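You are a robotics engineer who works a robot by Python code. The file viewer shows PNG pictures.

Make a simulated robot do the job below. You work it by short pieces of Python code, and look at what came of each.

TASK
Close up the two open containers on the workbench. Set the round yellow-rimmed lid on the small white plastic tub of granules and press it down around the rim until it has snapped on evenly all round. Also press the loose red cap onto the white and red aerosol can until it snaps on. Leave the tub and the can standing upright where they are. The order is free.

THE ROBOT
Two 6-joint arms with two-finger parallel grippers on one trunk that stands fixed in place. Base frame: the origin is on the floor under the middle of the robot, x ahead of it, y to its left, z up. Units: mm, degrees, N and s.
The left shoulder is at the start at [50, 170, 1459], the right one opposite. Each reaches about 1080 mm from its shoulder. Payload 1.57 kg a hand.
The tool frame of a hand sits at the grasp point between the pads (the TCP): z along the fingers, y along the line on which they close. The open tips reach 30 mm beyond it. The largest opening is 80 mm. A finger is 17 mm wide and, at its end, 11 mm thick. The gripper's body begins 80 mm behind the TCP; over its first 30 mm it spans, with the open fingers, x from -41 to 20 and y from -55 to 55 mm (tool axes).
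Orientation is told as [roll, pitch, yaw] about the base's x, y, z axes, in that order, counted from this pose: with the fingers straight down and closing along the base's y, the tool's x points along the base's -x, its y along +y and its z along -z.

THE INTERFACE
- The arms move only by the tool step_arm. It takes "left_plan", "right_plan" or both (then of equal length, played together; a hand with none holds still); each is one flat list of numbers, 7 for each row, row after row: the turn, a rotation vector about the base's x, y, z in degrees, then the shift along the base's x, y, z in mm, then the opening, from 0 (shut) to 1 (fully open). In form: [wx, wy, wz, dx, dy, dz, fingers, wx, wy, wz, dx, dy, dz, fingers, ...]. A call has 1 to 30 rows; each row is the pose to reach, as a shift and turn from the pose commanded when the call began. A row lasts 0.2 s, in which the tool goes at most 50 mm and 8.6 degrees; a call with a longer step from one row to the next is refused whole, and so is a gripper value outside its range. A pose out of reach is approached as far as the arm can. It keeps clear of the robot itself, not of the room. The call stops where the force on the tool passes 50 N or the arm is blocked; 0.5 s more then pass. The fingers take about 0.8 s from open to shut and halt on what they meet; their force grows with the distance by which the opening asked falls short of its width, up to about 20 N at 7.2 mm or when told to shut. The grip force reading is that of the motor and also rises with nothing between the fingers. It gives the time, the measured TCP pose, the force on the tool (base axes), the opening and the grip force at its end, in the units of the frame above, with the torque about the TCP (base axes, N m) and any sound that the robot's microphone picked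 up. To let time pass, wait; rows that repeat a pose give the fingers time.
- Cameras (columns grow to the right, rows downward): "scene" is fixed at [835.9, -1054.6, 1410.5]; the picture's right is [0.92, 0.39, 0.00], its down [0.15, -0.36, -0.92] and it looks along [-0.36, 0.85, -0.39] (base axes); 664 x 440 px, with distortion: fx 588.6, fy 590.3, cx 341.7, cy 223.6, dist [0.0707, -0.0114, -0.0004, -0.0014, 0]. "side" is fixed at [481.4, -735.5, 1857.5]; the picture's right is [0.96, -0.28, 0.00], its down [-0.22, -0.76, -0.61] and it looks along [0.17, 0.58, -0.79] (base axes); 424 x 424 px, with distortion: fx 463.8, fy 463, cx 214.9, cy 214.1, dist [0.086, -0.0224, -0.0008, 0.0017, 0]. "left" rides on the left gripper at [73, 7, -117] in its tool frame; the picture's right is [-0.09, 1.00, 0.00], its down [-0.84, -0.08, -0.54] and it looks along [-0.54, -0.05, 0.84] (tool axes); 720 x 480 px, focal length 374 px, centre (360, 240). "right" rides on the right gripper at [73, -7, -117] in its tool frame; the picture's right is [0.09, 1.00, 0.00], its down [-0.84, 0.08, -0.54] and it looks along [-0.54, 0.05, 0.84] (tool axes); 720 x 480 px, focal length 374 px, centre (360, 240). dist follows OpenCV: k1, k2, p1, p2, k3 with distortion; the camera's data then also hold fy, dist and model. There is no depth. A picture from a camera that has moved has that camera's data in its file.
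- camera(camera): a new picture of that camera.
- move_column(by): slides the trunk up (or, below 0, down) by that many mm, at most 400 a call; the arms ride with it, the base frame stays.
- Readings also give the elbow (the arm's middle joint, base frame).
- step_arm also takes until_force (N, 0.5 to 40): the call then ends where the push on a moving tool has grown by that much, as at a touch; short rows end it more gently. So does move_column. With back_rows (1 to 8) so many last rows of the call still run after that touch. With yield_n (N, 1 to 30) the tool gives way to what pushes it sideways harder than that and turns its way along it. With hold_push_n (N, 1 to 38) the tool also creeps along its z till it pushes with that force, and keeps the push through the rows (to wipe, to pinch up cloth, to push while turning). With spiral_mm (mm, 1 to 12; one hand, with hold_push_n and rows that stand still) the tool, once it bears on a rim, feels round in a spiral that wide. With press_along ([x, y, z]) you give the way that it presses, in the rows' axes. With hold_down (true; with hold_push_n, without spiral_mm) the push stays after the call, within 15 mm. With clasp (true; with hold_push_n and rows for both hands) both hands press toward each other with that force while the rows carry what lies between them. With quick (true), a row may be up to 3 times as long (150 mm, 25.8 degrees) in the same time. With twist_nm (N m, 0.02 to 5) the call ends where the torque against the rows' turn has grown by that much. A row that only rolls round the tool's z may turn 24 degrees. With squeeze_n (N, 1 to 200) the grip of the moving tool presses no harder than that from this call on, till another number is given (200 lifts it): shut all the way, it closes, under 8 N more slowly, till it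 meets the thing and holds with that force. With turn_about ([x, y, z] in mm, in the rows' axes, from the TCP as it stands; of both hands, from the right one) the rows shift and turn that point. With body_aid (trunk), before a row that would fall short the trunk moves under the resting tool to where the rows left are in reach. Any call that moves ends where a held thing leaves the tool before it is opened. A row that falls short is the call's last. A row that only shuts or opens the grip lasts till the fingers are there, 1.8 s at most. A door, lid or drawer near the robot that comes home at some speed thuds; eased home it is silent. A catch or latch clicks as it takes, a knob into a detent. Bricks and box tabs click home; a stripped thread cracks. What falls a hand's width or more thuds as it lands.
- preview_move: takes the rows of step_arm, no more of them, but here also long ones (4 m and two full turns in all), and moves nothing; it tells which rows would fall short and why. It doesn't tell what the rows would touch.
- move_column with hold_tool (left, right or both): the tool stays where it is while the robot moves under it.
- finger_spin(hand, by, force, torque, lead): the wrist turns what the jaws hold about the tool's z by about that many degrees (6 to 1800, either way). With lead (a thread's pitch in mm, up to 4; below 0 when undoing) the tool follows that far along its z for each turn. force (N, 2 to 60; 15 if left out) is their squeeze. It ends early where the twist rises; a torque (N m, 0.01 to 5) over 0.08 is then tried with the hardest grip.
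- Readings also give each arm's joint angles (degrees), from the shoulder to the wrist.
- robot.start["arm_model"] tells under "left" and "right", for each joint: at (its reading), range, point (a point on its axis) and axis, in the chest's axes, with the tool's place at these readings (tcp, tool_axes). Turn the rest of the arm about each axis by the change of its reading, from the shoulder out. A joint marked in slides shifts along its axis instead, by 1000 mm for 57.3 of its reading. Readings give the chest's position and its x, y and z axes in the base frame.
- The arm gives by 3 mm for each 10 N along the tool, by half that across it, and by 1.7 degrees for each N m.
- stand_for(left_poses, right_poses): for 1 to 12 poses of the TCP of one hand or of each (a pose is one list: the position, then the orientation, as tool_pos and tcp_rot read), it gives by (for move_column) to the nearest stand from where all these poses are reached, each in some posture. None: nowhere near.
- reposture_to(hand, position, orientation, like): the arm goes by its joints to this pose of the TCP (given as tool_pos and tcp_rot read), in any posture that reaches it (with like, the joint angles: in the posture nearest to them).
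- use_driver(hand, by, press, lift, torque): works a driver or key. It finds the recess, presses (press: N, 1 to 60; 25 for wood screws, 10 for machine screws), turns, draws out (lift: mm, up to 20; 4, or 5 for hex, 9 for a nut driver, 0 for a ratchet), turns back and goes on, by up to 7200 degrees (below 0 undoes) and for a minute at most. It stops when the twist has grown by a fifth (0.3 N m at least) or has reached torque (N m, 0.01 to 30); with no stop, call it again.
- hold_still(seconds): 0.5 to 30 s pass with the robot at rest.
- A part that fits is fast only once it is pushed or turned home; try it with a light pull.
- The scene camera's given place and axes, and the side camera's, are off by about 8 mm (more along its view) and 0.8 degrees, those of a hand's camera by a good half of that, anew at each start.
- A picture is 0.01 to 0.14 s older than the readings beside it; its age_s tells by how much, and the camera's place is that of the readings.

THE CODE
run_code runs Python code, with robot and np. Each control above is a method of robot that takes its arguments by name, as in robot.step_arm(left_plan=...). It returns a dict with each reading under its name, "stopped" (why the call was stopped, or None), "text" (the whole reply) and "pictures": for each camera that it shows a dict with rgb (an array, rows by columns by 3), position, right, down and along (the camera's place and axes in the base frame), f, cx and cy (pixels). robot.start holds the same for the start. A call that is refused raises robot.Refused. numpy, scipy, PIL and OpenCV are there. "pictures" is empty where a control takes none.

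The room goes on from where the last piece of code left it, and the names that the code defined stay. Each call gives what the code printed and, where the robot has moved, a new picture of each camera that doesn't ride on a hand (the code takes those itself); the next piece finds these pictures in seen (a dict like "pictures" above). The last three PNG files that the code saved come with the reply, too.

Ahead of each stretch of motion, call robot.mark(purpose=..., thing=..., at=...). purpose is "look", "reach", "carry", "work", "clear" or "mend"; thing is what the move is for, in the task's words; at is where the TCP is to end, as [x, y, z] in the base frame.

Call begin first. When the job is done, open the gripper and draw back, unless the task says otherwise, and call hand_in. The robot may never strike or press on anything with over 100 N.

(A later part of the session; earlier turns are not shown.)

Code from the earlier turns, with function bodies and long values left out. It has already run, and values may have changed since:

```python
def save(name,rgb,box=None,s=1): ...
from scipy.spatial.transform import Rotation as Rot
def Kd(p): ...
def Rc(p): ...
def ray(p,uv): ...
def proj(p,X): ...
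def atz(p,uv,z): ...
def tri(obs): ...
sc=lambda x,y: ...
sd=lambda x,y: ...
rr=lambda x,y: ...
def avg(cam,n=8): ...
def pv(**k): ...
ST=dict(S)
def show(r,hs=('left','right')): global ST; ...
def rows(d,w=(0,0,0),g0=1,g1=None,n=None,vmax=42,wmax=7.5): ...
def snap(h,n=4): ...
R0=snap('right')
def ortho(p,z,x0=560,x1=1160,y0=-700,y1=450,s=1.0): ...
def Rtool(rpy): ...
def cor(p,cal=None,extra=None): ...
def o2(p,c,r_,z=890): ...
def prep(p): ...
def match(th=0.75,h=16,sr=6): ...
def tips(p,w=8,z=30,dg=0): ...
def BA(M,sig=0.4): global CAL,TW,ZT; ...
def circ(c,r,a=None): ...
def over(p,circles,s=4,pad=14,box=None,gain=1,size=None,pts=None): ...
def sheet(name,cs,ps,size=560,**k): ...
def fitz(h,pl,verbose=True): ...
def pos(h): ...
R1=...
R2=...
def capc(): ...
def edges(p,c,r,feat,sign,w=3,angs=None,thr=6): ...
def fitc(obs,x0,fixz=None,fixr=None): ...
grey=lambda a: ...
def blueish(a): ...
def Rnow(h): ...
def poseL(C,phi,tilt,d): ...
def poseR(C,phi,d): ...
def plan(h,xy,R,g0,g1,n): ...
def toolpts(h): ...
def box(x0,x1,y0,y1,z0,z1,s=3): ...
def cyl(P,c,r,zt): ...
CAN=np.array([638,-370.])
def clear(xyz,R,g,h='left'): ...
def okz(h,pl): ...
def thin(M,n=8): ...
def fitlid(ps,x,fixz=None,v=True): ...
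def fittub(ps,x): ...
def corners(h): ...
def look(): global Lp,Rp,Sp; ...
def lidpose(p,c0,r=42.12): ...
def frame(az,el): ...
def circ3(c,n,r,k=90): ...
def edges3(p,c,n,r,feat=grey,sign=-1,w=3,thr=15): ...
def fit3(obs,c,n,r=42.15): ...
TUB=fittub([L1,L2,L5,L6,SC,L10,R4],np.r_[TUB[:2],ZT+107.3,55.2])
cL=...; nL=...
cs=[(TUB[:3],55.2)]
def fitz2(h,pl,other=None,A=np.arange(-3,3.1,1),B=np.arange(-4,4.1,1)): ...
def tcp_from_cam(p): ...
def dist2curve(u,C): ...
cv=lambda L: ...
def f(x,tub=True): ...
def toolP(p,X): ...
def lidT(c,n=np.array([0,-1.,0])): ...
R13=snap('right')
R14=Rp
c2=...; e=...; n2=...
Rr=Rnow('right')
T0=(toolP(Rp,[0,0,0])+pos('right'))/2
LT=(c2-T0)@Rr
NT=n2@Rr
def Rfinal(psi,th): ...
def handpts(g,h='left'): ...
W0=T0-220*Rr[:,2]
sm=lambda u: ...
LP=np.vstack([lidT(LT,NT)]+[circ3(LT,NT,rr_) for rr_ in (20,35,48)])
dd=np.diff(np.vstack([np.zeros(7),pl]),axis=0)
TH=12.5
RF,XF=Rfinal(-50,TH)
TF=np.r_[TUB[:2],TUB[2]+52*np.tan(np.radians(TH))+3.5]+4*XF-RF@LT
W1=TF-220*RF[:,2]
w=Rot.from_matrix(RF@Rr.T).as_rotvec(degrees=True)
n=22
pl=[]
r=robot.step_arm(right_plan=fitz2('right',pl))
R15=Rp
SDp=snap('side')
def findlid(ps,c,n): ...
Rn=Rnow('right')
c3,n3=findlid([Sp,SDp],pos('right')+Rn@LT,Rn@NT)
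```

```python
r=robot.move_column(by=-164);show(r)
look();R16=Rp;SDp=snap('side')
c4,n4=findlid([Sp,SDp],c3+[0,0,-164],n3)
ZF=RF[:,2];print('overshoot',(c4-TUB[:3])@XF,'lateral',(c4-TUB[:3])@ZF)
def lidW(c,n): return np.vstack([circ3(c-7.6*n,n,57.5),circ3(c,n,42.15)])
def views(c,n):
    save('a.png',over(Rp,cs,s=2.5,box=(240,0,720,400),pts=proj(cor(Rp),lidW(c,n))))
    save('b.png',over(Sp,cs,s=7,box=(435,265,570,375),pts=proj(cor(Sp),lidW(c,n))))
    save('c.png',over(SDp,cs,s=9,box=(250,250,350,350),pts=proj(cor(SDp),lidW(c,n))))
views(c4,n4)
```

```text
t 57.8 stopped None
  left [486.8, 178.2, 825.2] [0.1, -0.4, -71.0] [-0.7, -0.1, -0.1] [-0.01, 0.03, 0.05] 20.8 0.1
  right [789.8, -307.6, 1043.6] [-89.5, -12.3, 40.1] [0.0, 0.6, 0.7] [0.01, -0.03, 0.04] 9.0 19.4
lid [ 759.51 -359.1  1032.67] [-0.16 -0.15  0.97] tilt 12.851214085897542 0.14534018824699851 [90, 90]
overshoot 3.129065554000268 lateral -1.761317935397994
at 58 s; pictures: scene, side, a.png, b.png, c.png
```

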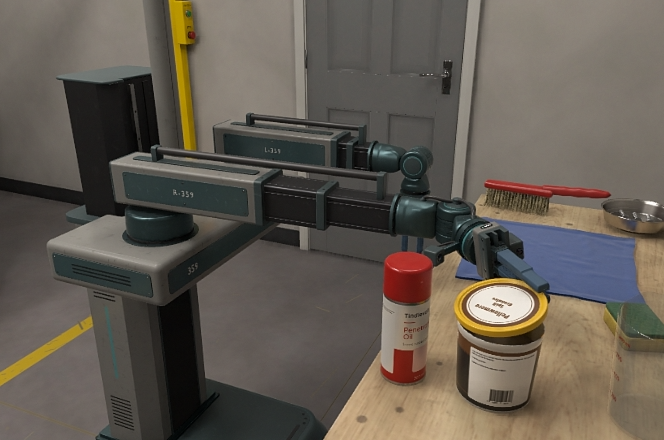

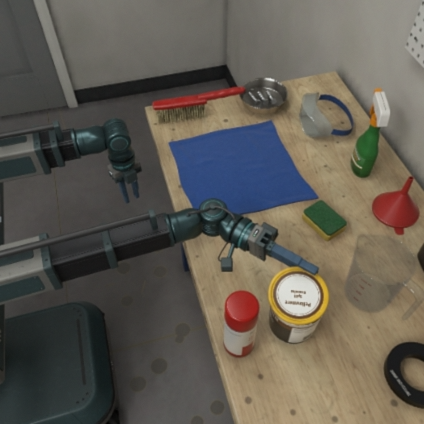

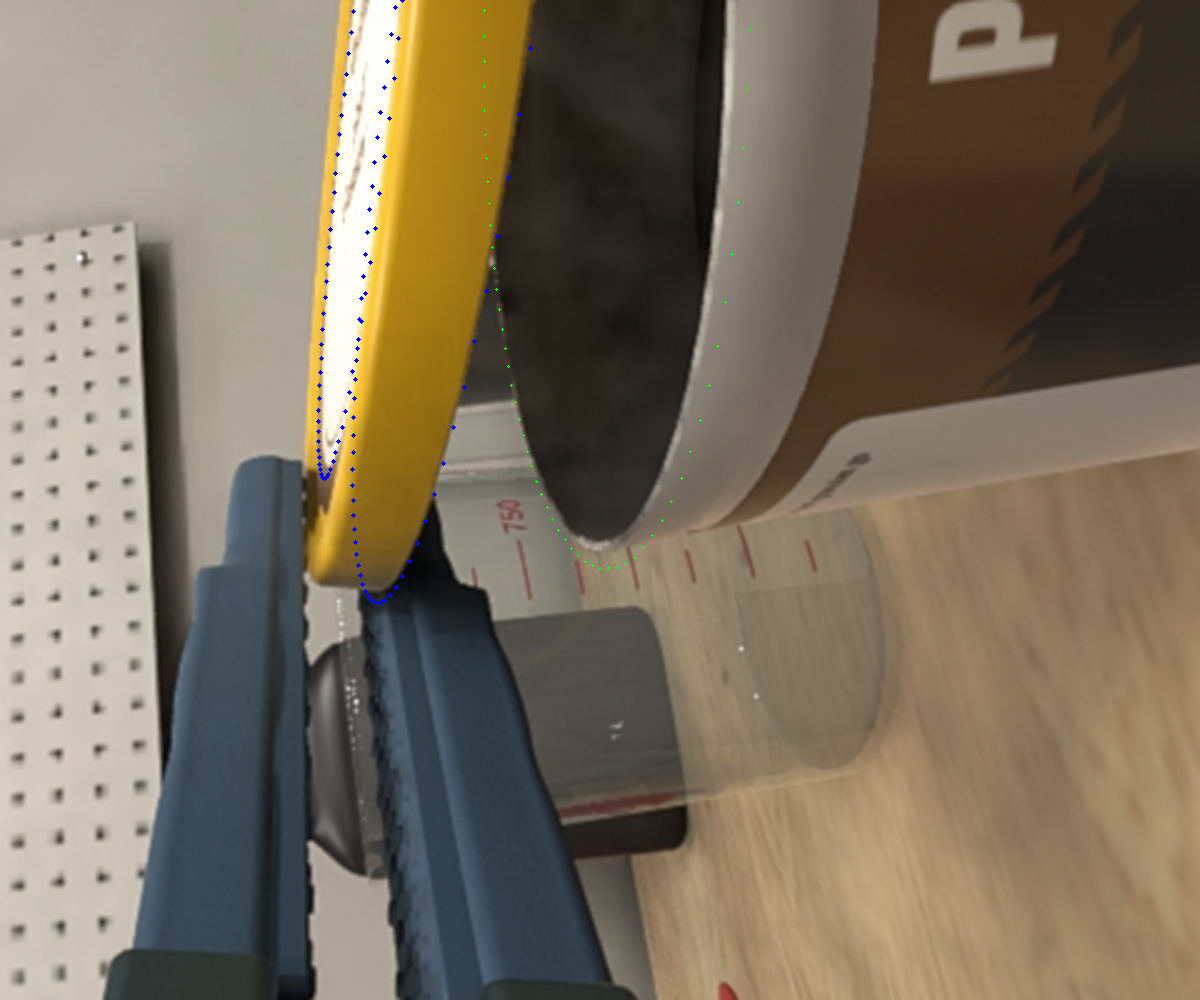

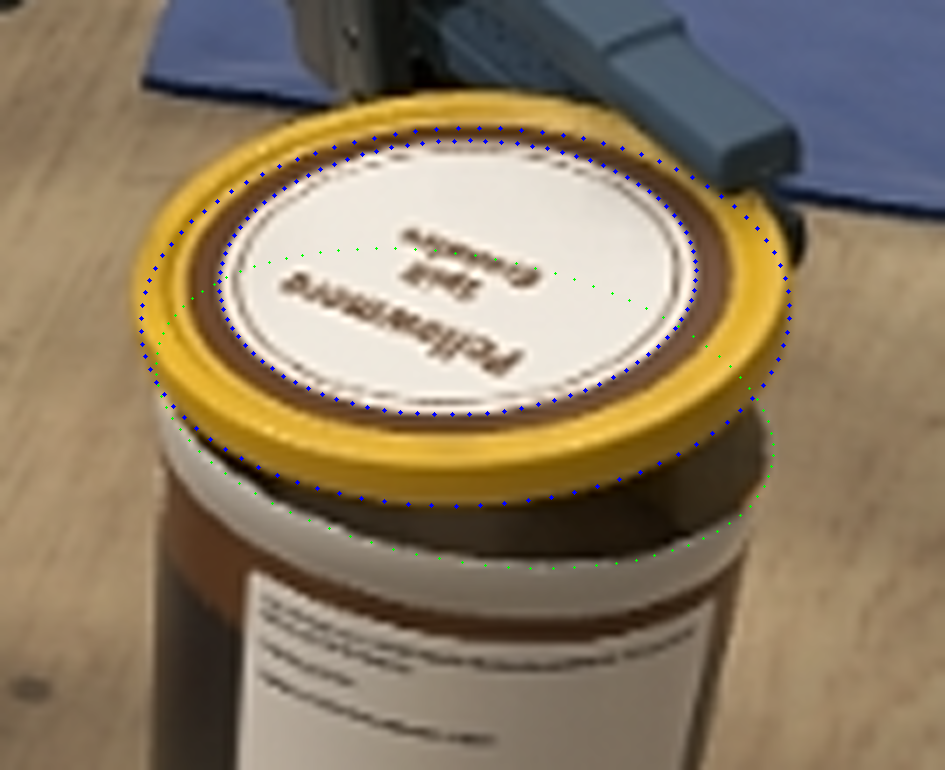

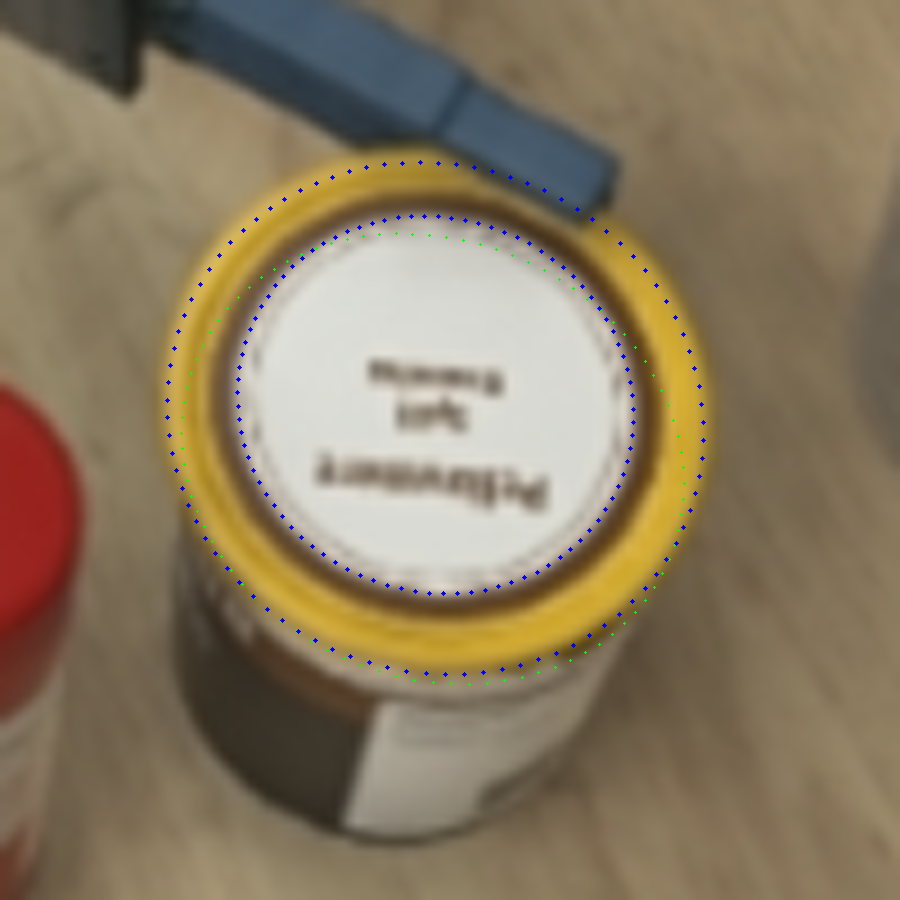

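```python
d=1.7*XF+1.8*ZF
r=robot.step_arm(right_plan=fitz('right',[0,0,0,d[0],d[1],0,0]));show(r,['right'])
Sp=snap('scene');SDp=snap('side');c4,n4=findlid([Sp,SDp],c4+d,n4);print('overshoot',(c4-TUB[:3])@XF,'lateral',(c4-TUB[:3])@ZF)
if (c4-TUB[:3])@XF>3.6 and abs((c4-TUB[:3])@ZF)<1.2:
    r=robot.move_column(by=float(1020.4-c4[2]),until_force=2.5);show(r,['right'])
    look();R17=Rp;SDp=snap('side')
    c5,n5=findlid([Sp,SDp],np.r_[c4[:2],1020.6],n4);print('overshoot',(c5-TUB[:3])@XF,'lateral',(c5-TUB[:3])@ZF)
    views(c5,n5)
```

```text
dz ok [np.float64(-4.0), np.float64(-3.0), np.float64(-2.0), np.float64(-1.0), np.float64(0.0), np.float64(1.0), np.float64(2.0), np.float64(3.0)]
t 59.0 stopped None
  right [789.9, -311.1, 1043.1] [-89.5, -12.3, 40.1] [0.2, 0.5, 0.9] [-0.01, 0.03, 0.02] 9.0 20.5
  | right joints allow a turn about the tool's z of: [160.0, -180.0]
lid [ 759.42 -362.69 1032.32] [-0.16 -0.15  0.98] tilt 12.780628093377087 0.15086793270849508 [90, 90]
overshoot 5.5123033789699365 lateral 0.9286860021087774
t 60.4 stopped None
  right [791.4, -310.8, 1030.4] [-89.4, -12.3, 40.1] [0.8, -0.6, 0.0] [0.03, -0.02, -0.01] 9.0 20.3
lid [ 759.62 -362.5  1020.53] [-0.16 -0.15  0.97] tilt 12.878307809586316 0.14730605876471137 [90, 90]
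overshoot 5.229130192935757 lateral 0.9104883793801575
at 60 s; pictures: scene, side, a.png, b.png, c.png
```

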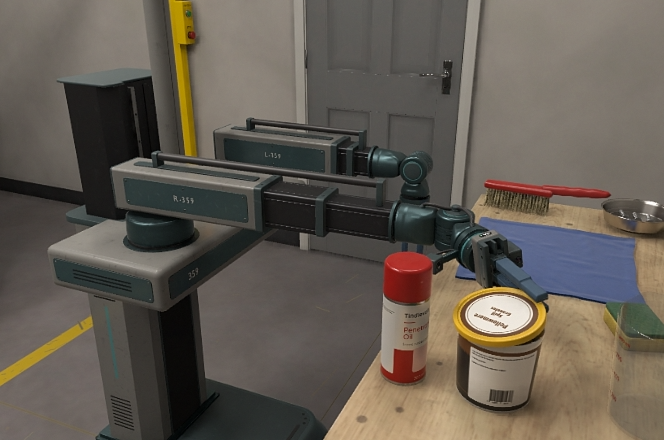

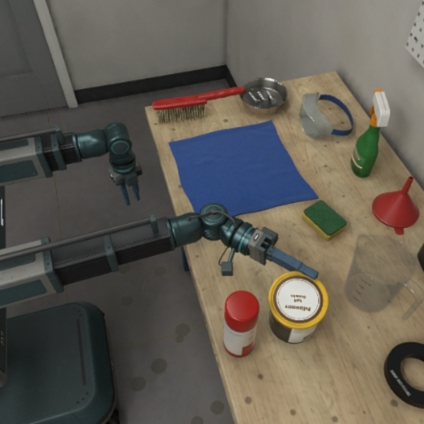

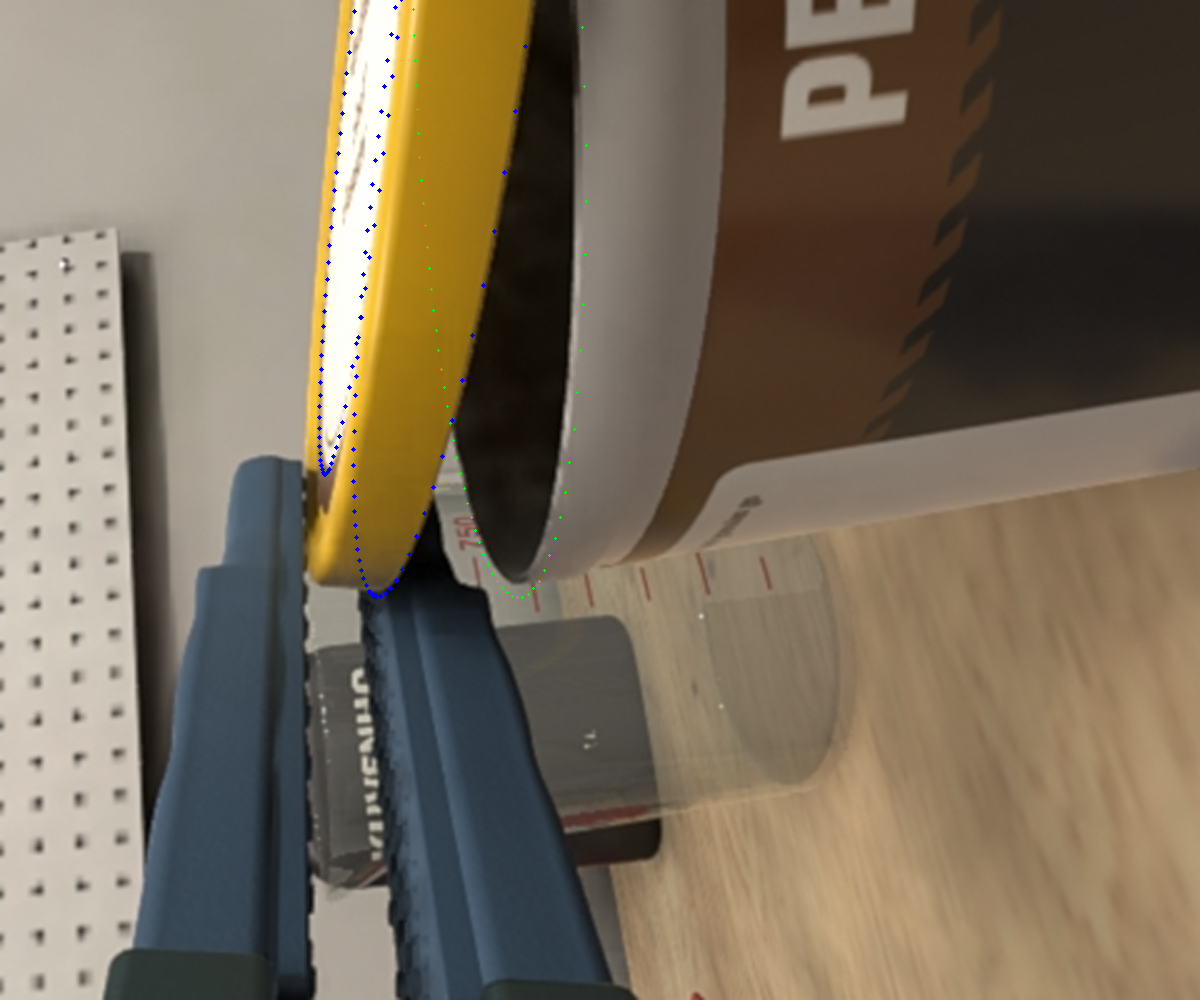

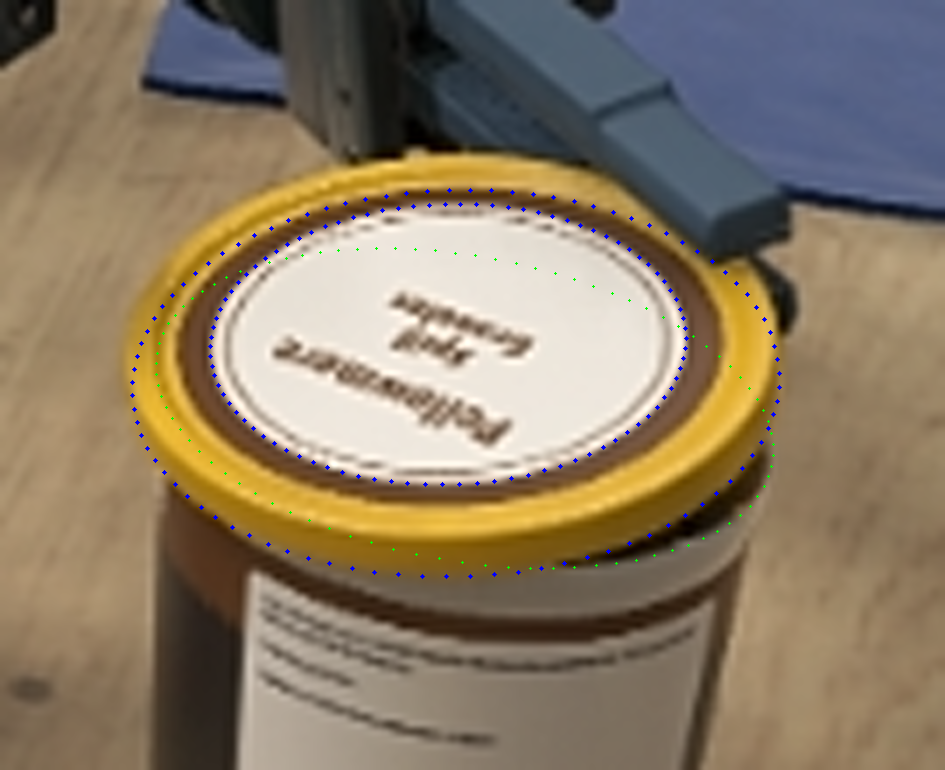

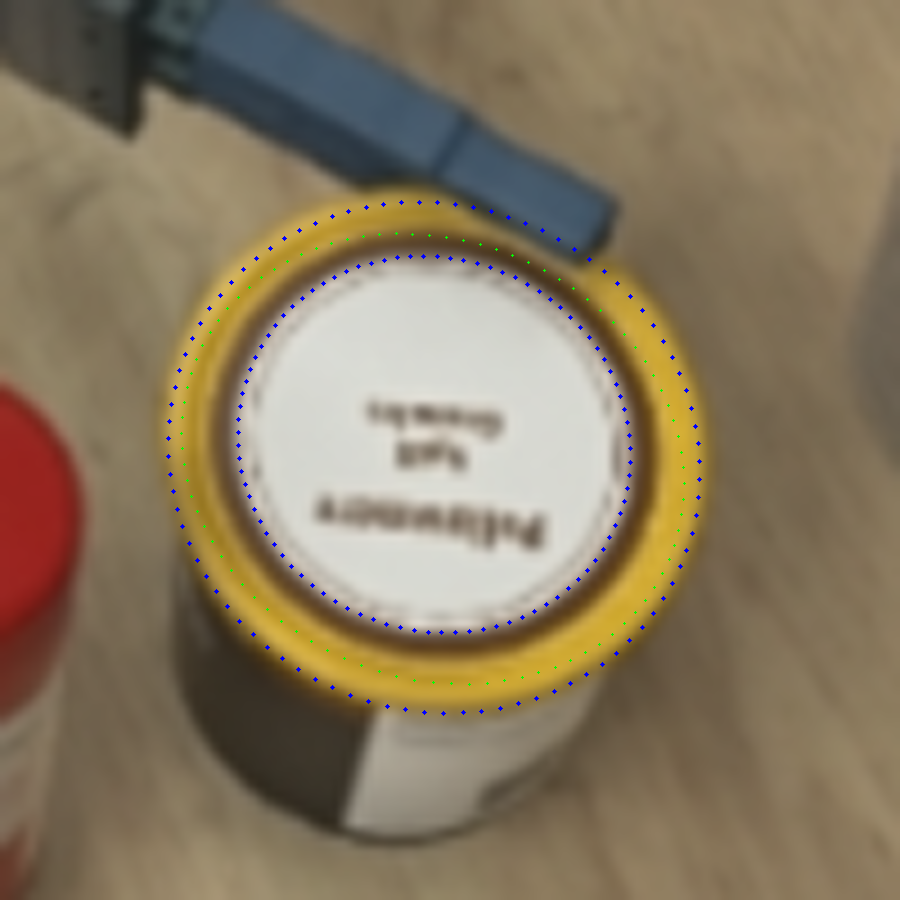

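```python
d=-24*XF-1.0*ZF
robot.mark(purpose='clear',thing='yellow-rimmed lid',at=[float(v) for v in pos('right')+d])
G1=13.5/80
r=robot.step_arm(right_plan=[0,0,0,0,0,0,G1]);show(r,['right'])
Sp=snap('scene');SDp=snap('side');c6,n6=findlid([Sp,SDp],c5-[0,0,2],n5);print('overshoot',(c6-TUB[:3])@XF,'lateral',(c6-TUB[:3])@ZF)
if np.linalg.norm(ST['right_contact_force'])<2 and ST['right_grip_width']>11:
    r=robot.step_arm(right_plan=fitz('right',rows(d,g0=G1,n=10)));show(r,['right'])
look();SDp=snap('side')
c7,n7=findlid([Sp,SDp],TUB[:3]+[0,0,2],np.array([0,0,1.]));print(c7-TUB[:3])
views(c7,n7)
```

```text
t 61.2 stopped None
  right [791.2, -310.3, 1030.6] [-89.4, -12.3, 40.1] [0.5, 0.2, 0.3] [0.02, 0.03, 0.01] 14.1 0.1
  | right joints allow a turn about the tool's z of: [160.0, -180.0]
lid [ 759.69 -361.84 1018.65] [-0.16 -0.15  0.98] tilt 12.463753187338913 0.14484278716999444 [90, 90]
overshoot 4.754947370894354 lateral 0.44668171623398306
dz ok [np.float64(-3.0), np.float64(-2.0), np.float64(-1.0), np.float64(0.0), np.float64(1.0), np.float64(2.0), np.float64(3.0)]
t 63.3 stopped None
  right [807.8, -293.7, 1031.0] [-89.4, -12.4, 40.0] [0.1, 0.2, 0.2] [0.01, 0.0, -0.03] 14.1 0.1
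  | right joints allow a turn about the tool's z of: [160.0, -180.0]
lid [ 760.32 -360.47 1012.49] [-0.06 -0.05  1.  ] tilt 4.423833051398472 0.12949125228548472 [90, 90]
[-2.73 -2.03  6.07]
at 63 s; pictures: scene, side, a.png, b.png, c.png
```

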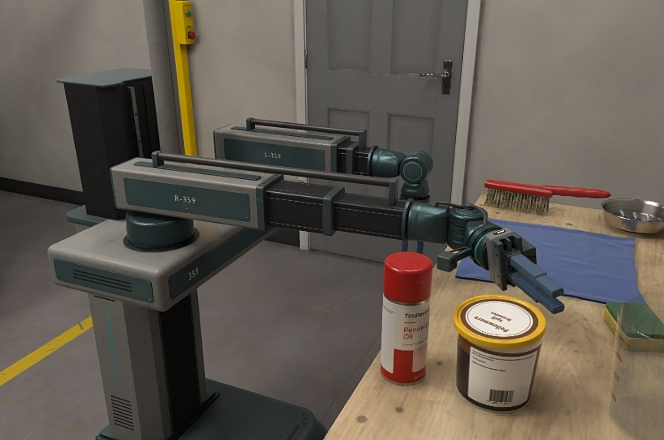

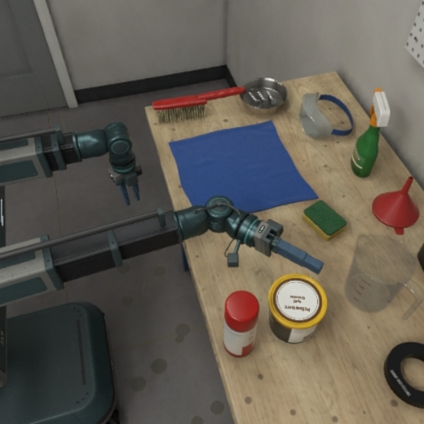

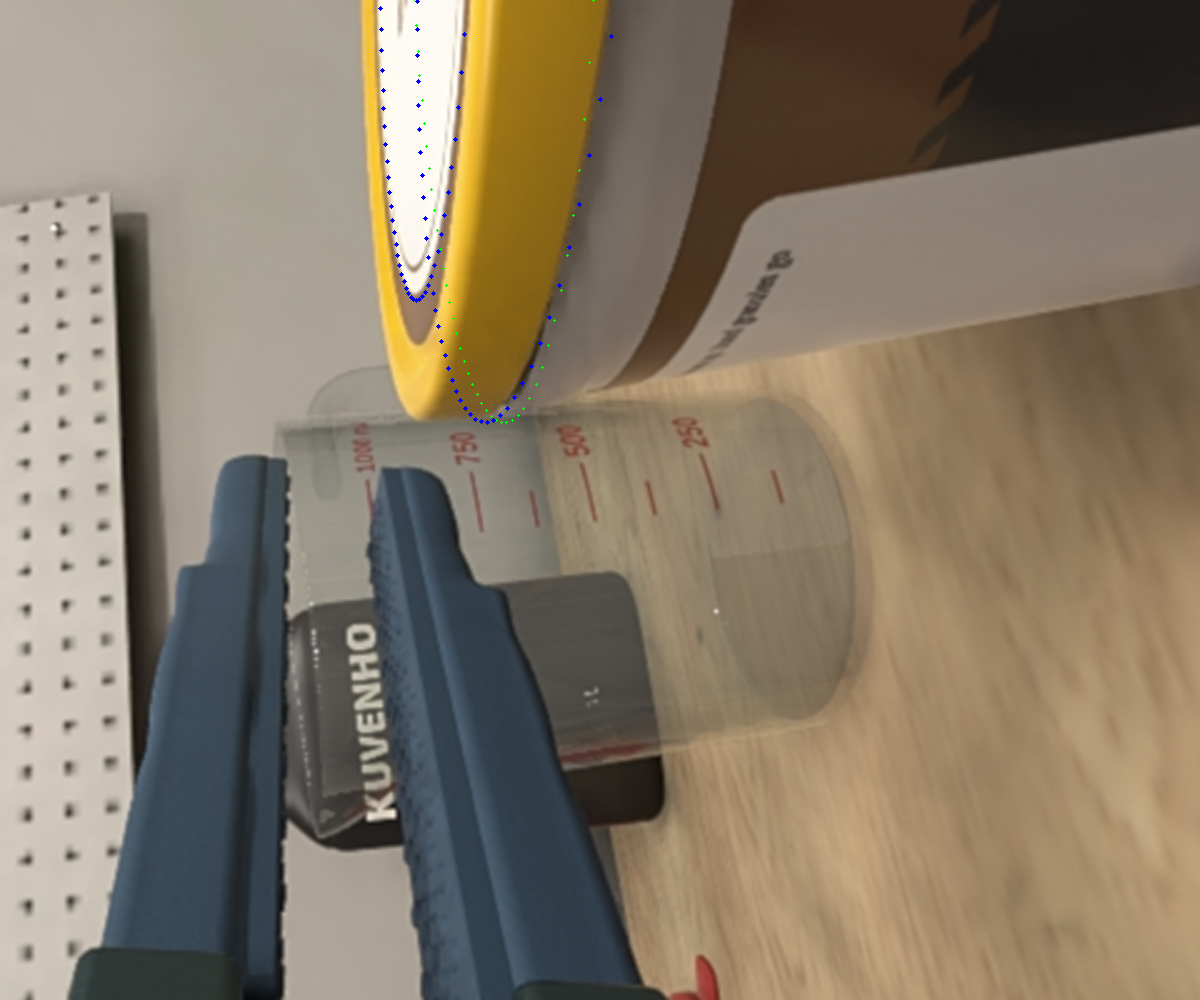

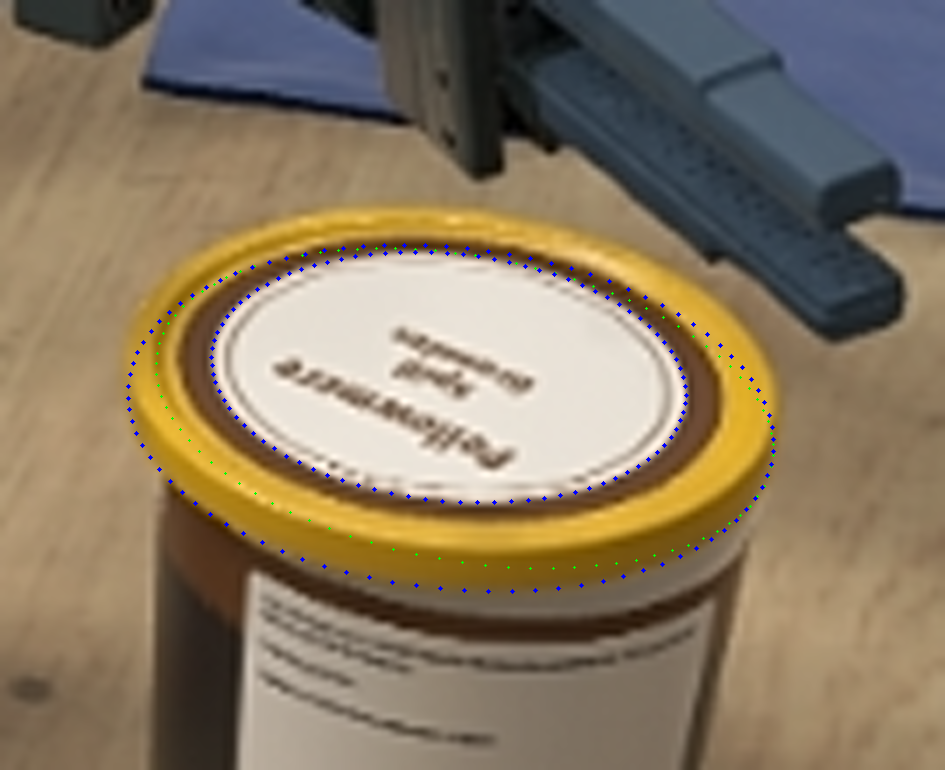

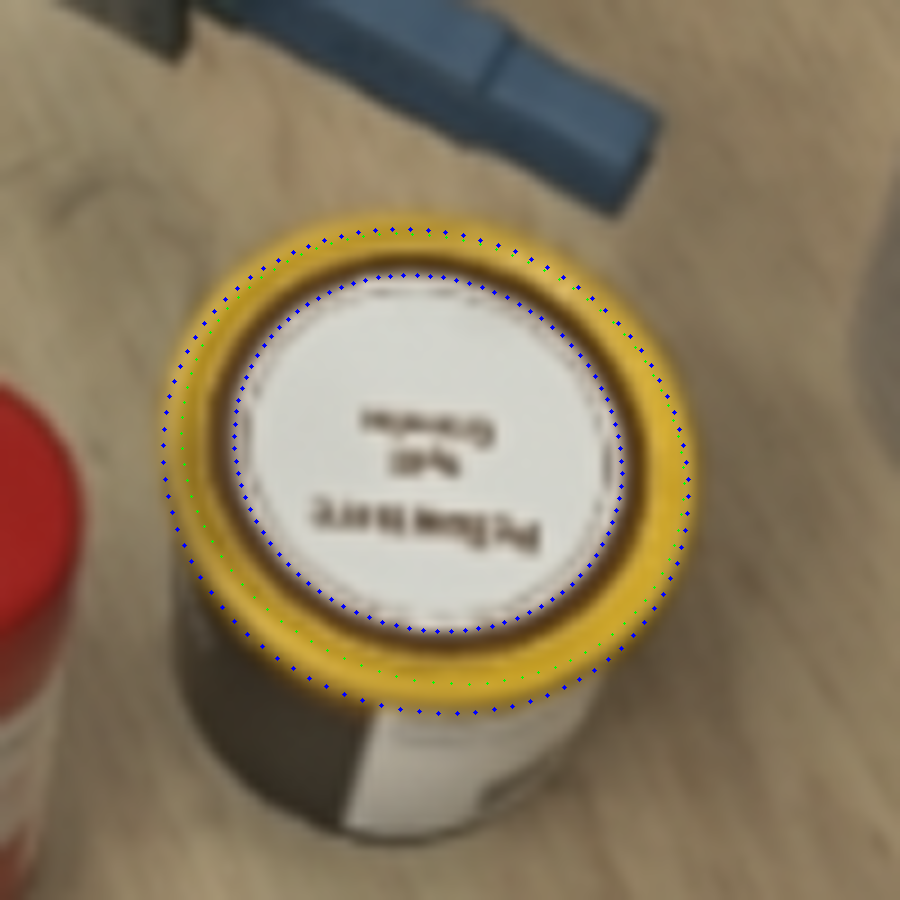

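```python
AZ=218;V=np.array([np.cos(np.radians(AZ)),np.sin(np.radians(AZ))])
XP=TUB[:2]+(57.5+3.4+8.5+4.5)*V;RN=Rtool([0,0,AZ-180])
robot.mark(purpose='reach',thing='yellow-rimmed lid on the tub',at=[float(XP[0]),float(XP[1]),1033])
r=robot.move_column(by=245);show(r);print(r['right_elbow'])
Rr=Rnow('right');T0=pos('right');W0=T0-220*Rr[:,2];W1=np.r_[XP,W0[2]];w=Rot.from_matrix(RN@Rr.T).as_rotvec(degrees=True)
n=18;pl=[];cl=[]
for i in range(1,n+1):
    s=sm(i/n);Rq=Rot.from_rotvec(w*s,degrees=True).as_matrix()@Rr;T=W0+(W1-W0)*s+220*Rq[:,2];pl.append([*(w*s),*(T-T0),0])
    c_=clear(T,Rq,14,'right');cl.append((min(v[0] for v in c_.values()),min(v[1] for v in c_.values())))
print(cl,T)
if min(c[0] for c in cl)>15 and min(c[1] for c in cl)>17:
    r=robot.step_arm(right_plan=fitz2('right',pl));show(r,['right']);print(XP)
    look();R18=Rp;SDp=snap('side')
    c8,n8=findlid([Sp,SDp],c7,n7);c8h,n8h=findlid([Rp],c7,n7)
    print('lid in tool by hand camera',(c8h-toolP(Rp,[0,0,0]))@Rnow('right'))
    save('a.png',over(Rp,cs,s=2,box=(0,0,720,480),pts=proj(cor(Rp),lidW(c8,n8))))
```

```text
t 66.6 stopped None
  left [486.5, 176.1, 1057.7] [0.1, -0.4, -71.0] [0.5, -0.4, -0.6] [0.01, 0.01, 0.0] 20.8 0.1
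  right [808.4, -292.9, 1274.4] [-89.5, -12.3, 40.1] [-0.5, 0.5, 0.2] [0.01, 0.01, 0.0] 14.1 0.0
[564.3, -131.7, 1277.4]
[(179, 226), (173, 220), (164, 209), (153, 197), (141, 175), (129, 150), (119, 125), (107, 100), (91, 77), (77, 58), (66, 42), (57, 31), (47, 24), (37, 19), (29, 18), (23, 18), (19, 20), (18, 21)] [ 704.81 -403.94 1056.28]
right z fit 25 0.32 -1.36
t 70.6 stopped None
  right [704.9, -406.0, 1058.4] [-0.1, 0.1, 37.8] [0.6, -0.6, 0.5] [-0.03, -0.02, 0.01] 0.1 15.4
  | right joints allow a turn about the tool's z of: [230.0, -110.0]
[ 704.81 -403.94]
lid [ 760.41 -360.97 1012.81] [-0.06 -0.05  1.  ] tilt 4.265214256438868 0.07438353125387023 [90, 34]
lid [ 759.71 -360.56 1011.2 ] [-0.06 -0.04  1.  ] tilt 4.229791035078953 0.02690365523945172 [41]
lid in tool by hand camera [-72.01   3.97  46.63]
at 71 s; pictures: scene, side, a.png
```

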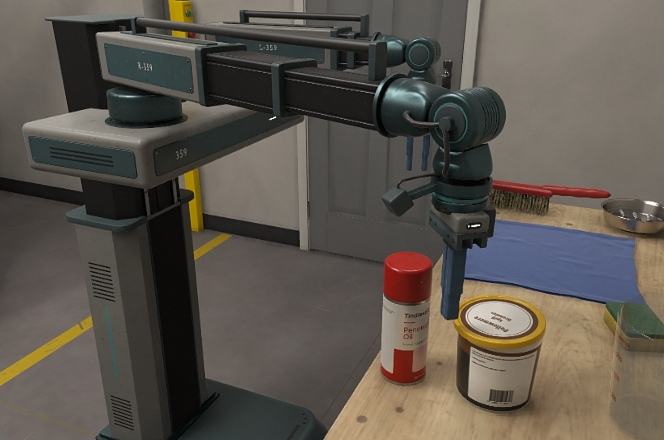

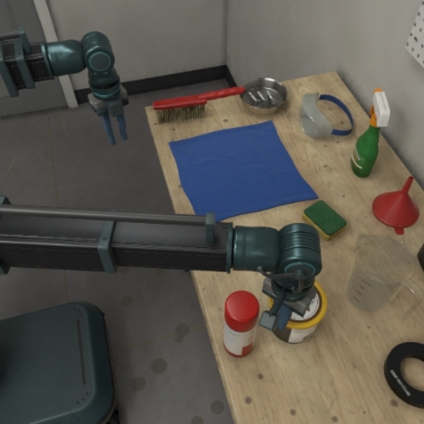

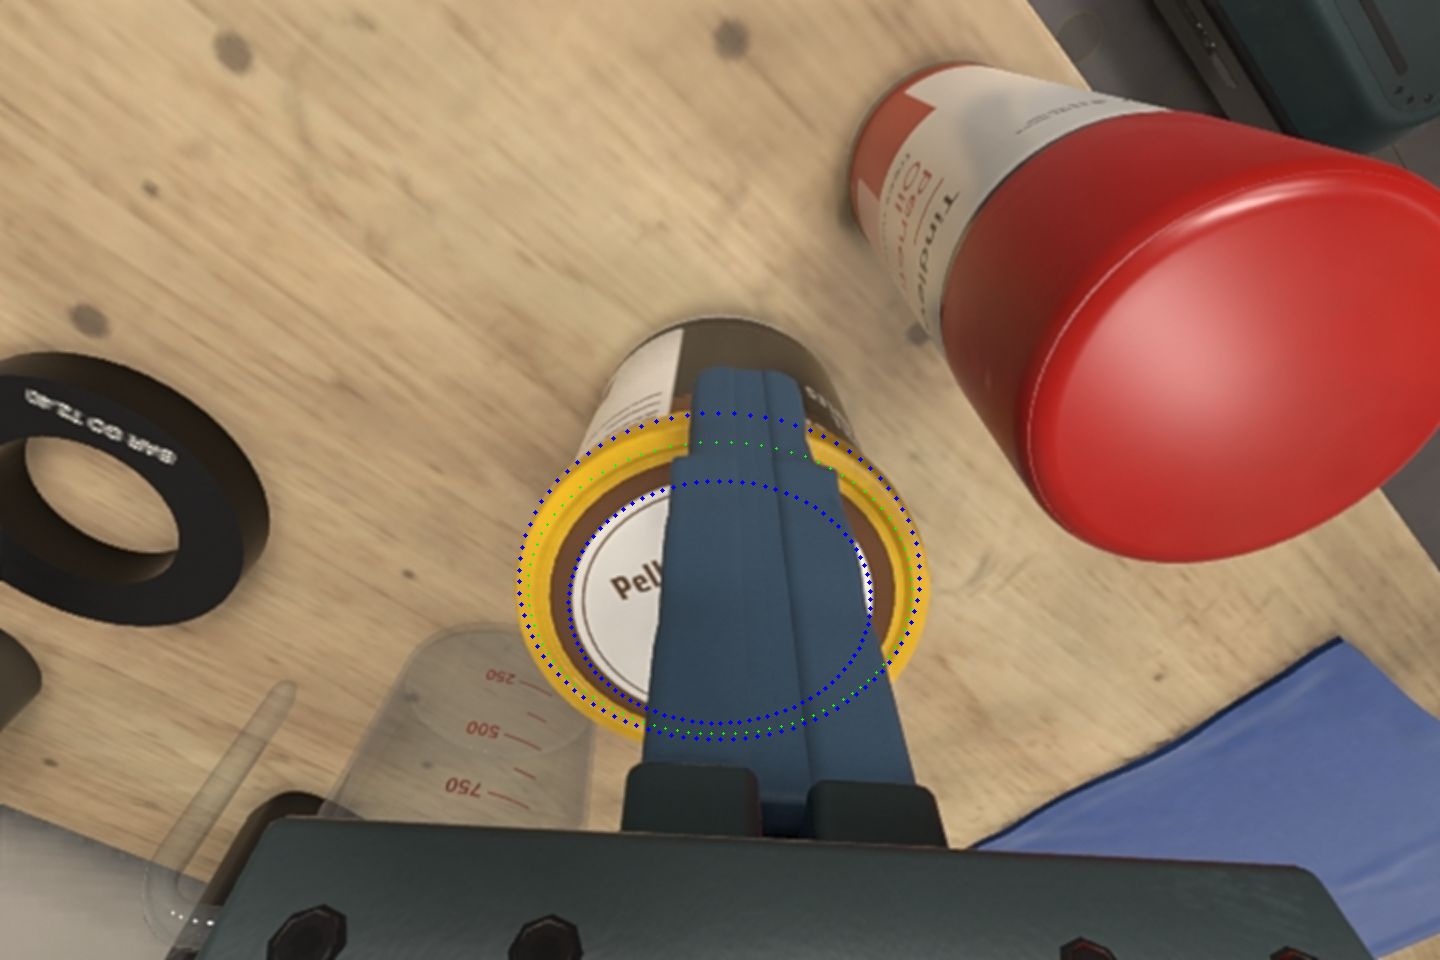

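```python
r=robot.move_column(by=-25);show(r,['right'])
robot.mark(purpose='work',thing='yellow-rimmed lid on the tub',at=[float(v) for v in pos('right')-np.r_[9.5*V,0]])
d=np.r_[-9.5*V,0]
r=robot.step_arm(right_plan=fitz('right',rows(d,g0=0,n=6)),until_force=3);show(r,['right'])
look();SDp=snap('side')
c9,n9=findlid([Sp,Rp],TUB[:3]+[0,0,3],np.array([0,0,1.]));print(c9-TUB[:3])
views(c9,n9)
```

```text
t 71.6 stopped None
  right [705.4, -406.4, 1032.4] [-0.2, 0.1, 37.8] [0.5, -0.4, -0.1] [0.01, 0.03, -0.02] 0.1 15.5
dz ok [np.float64(-2.0), np.float64(-1.0), np.float64(0.0), np.float64(1.0), np.float64(2.0)]
t 73.0 stopped None
  right [713.4, -399.8, 1032.9] [-0.2, 0.2, 37.8] [-0.2, 0.2, 0.3] [-0.02, 0.03, 0.01] 0.1 15.7
  | right joints allow a turn about the tool's z of: [230.0, -110.0]
lid [ 764.28 -357.01 1009.39] [ 0.01 -0.01  1.  ] tilt 0.6018122344704601 0.210817086488649 [90, 43]
[1.24 1.43 2.97]
at 73 s; pictures: scene, side, a.png, b.png, c.png
```

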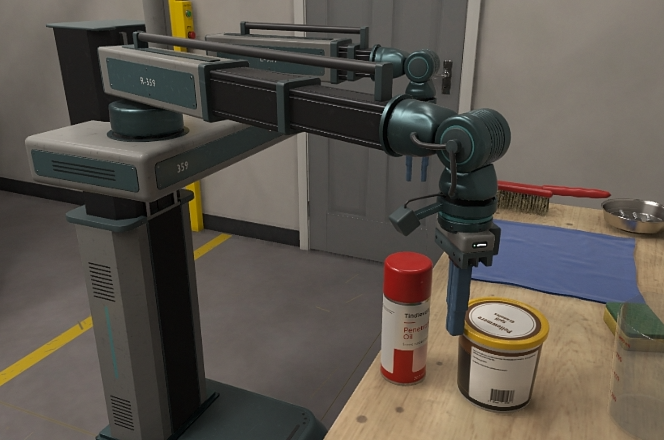

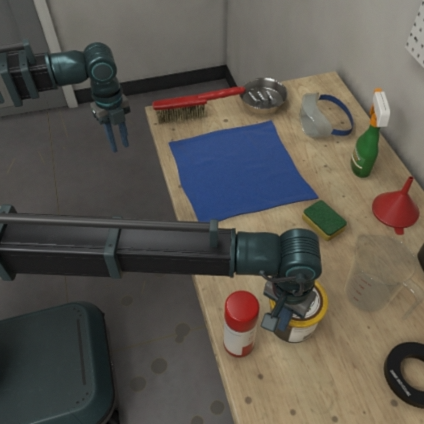

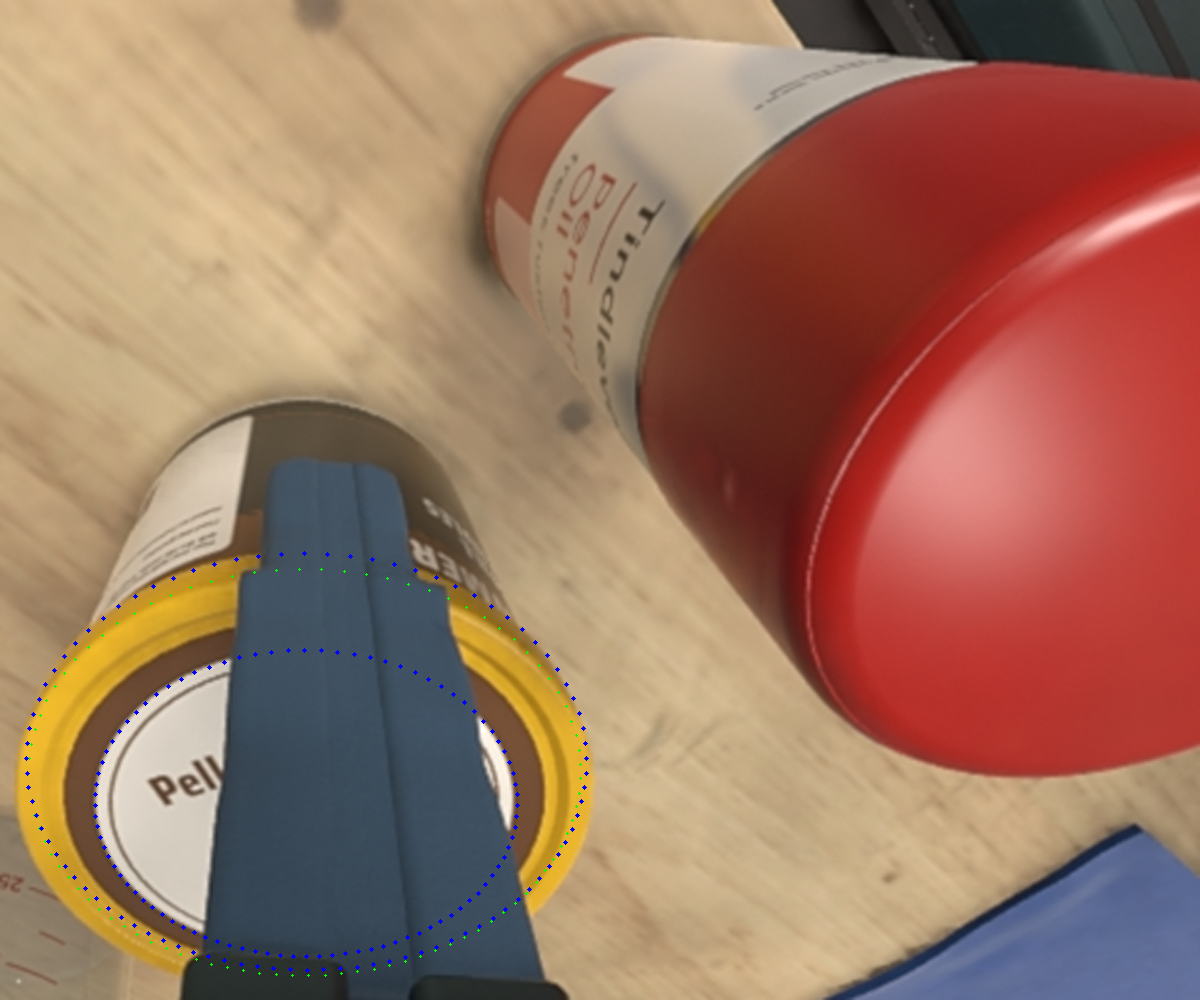

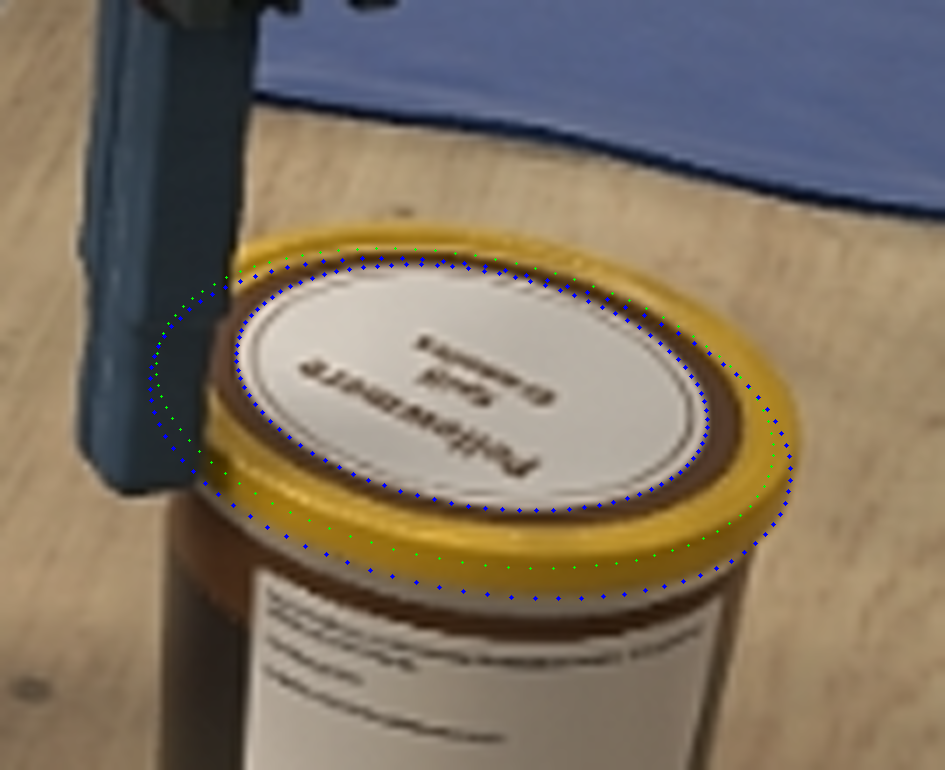

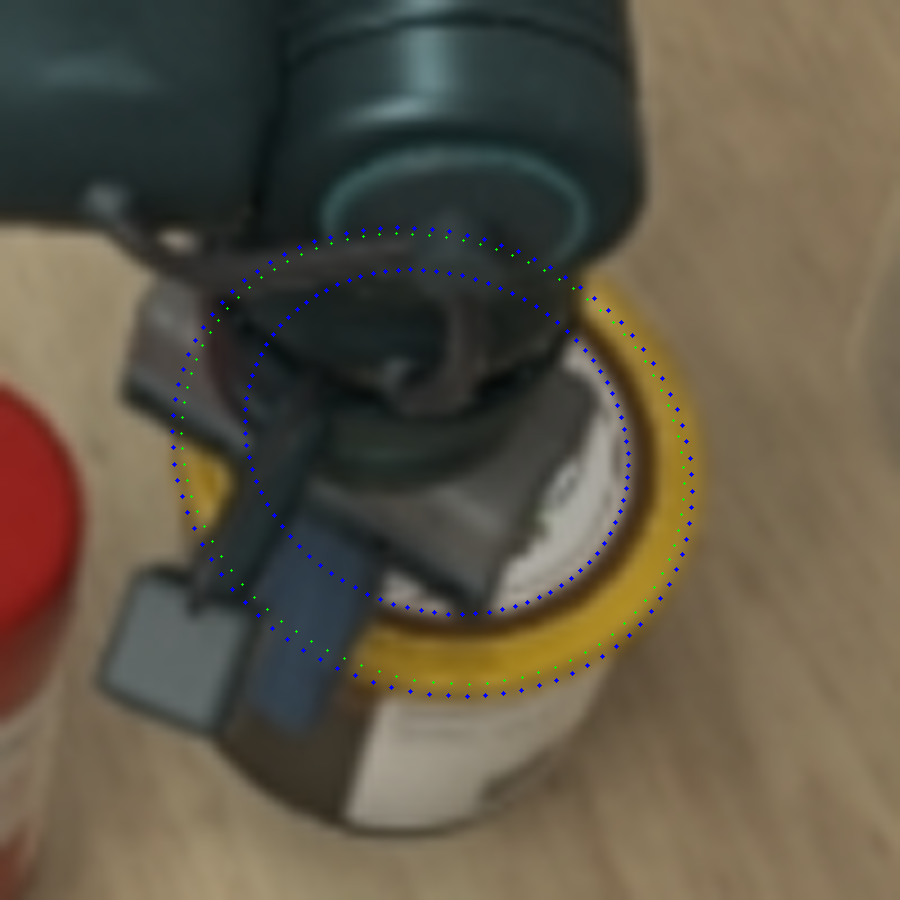

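```python
C=c9[:2].copy();S_loose=Sp
def rimpt(a,r=49): return C+r*np.array([np.cos(np.radians(a)),np.sin(np.radians(a))])
robot.mark(purpose='work',thing='rim of the yellow-rimmed lid',at=[*map(float,rimpt(AZ)),1038])
r=robot.step_arm(right_plan=[0,0,0,*map(float,2.5*V),0,0])
r=robot.move_column(by=15);show(r,['right'])
r=robot.step_arm(right_plan=fitz('right',rows(np.r_[rimpt(AZ)-pos('right')[:2],0],g0=0,n=3)));show(r,['right'])
ZH=pos('right')[2];print(ZH)
r=robot.move_column(by=-10.5,until_force=35);show(r,['right'])
look()
c10,n10=findlid([Sp,Rp],c9,n9);print(c10-c9)
views(c10,n10)
```

```text
t 74.5 stopped None
  right [711.3, -399.6, 1047.4] [-0.2, 0.2, 37.8] [0.1, 0.1, -0.2] [0.0, 0.0, -0.02] 0.1 16.2
dz ok [np.float64(-2.0), np.float64(-1.0), np.float64(0.0), np.float64(1.0), np.float64(2.0)]
t 75.5 stopped None
  right [726.9, -387.7, 1047.1] [-0.2, 0.2, 37.8] [0.4, 0.2, -0.4] [0.0, 0.01, -0.01] 0.1 16.1
  | right joints allow a turn about the tool's z of: [220.0, -110.0]
1047.1
t 77.0 stopped the force on the tool changed by as much as was asked; the commanded pose is now the measured one
  right [723.8, -388.4, 1040.3] [-0.8, -0.4, 37.7] [-0.1, -1.1, 34.0] [0.13, -0.16, -0.02] 0.1 15.9
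  | stopped: the force on the tool changed by as much as was asked; the commanded pose is now the measured one
lid [ 763.75 -357.66 1009.29] [-0.02 -0.02  1.  ] tilt 1.645294274188552 0.19948546932244304 [74, 55]
[-0.53 -0.65 -0.11]
at 77 s; pictures: scene, side, a.png, b.png, c.png
```

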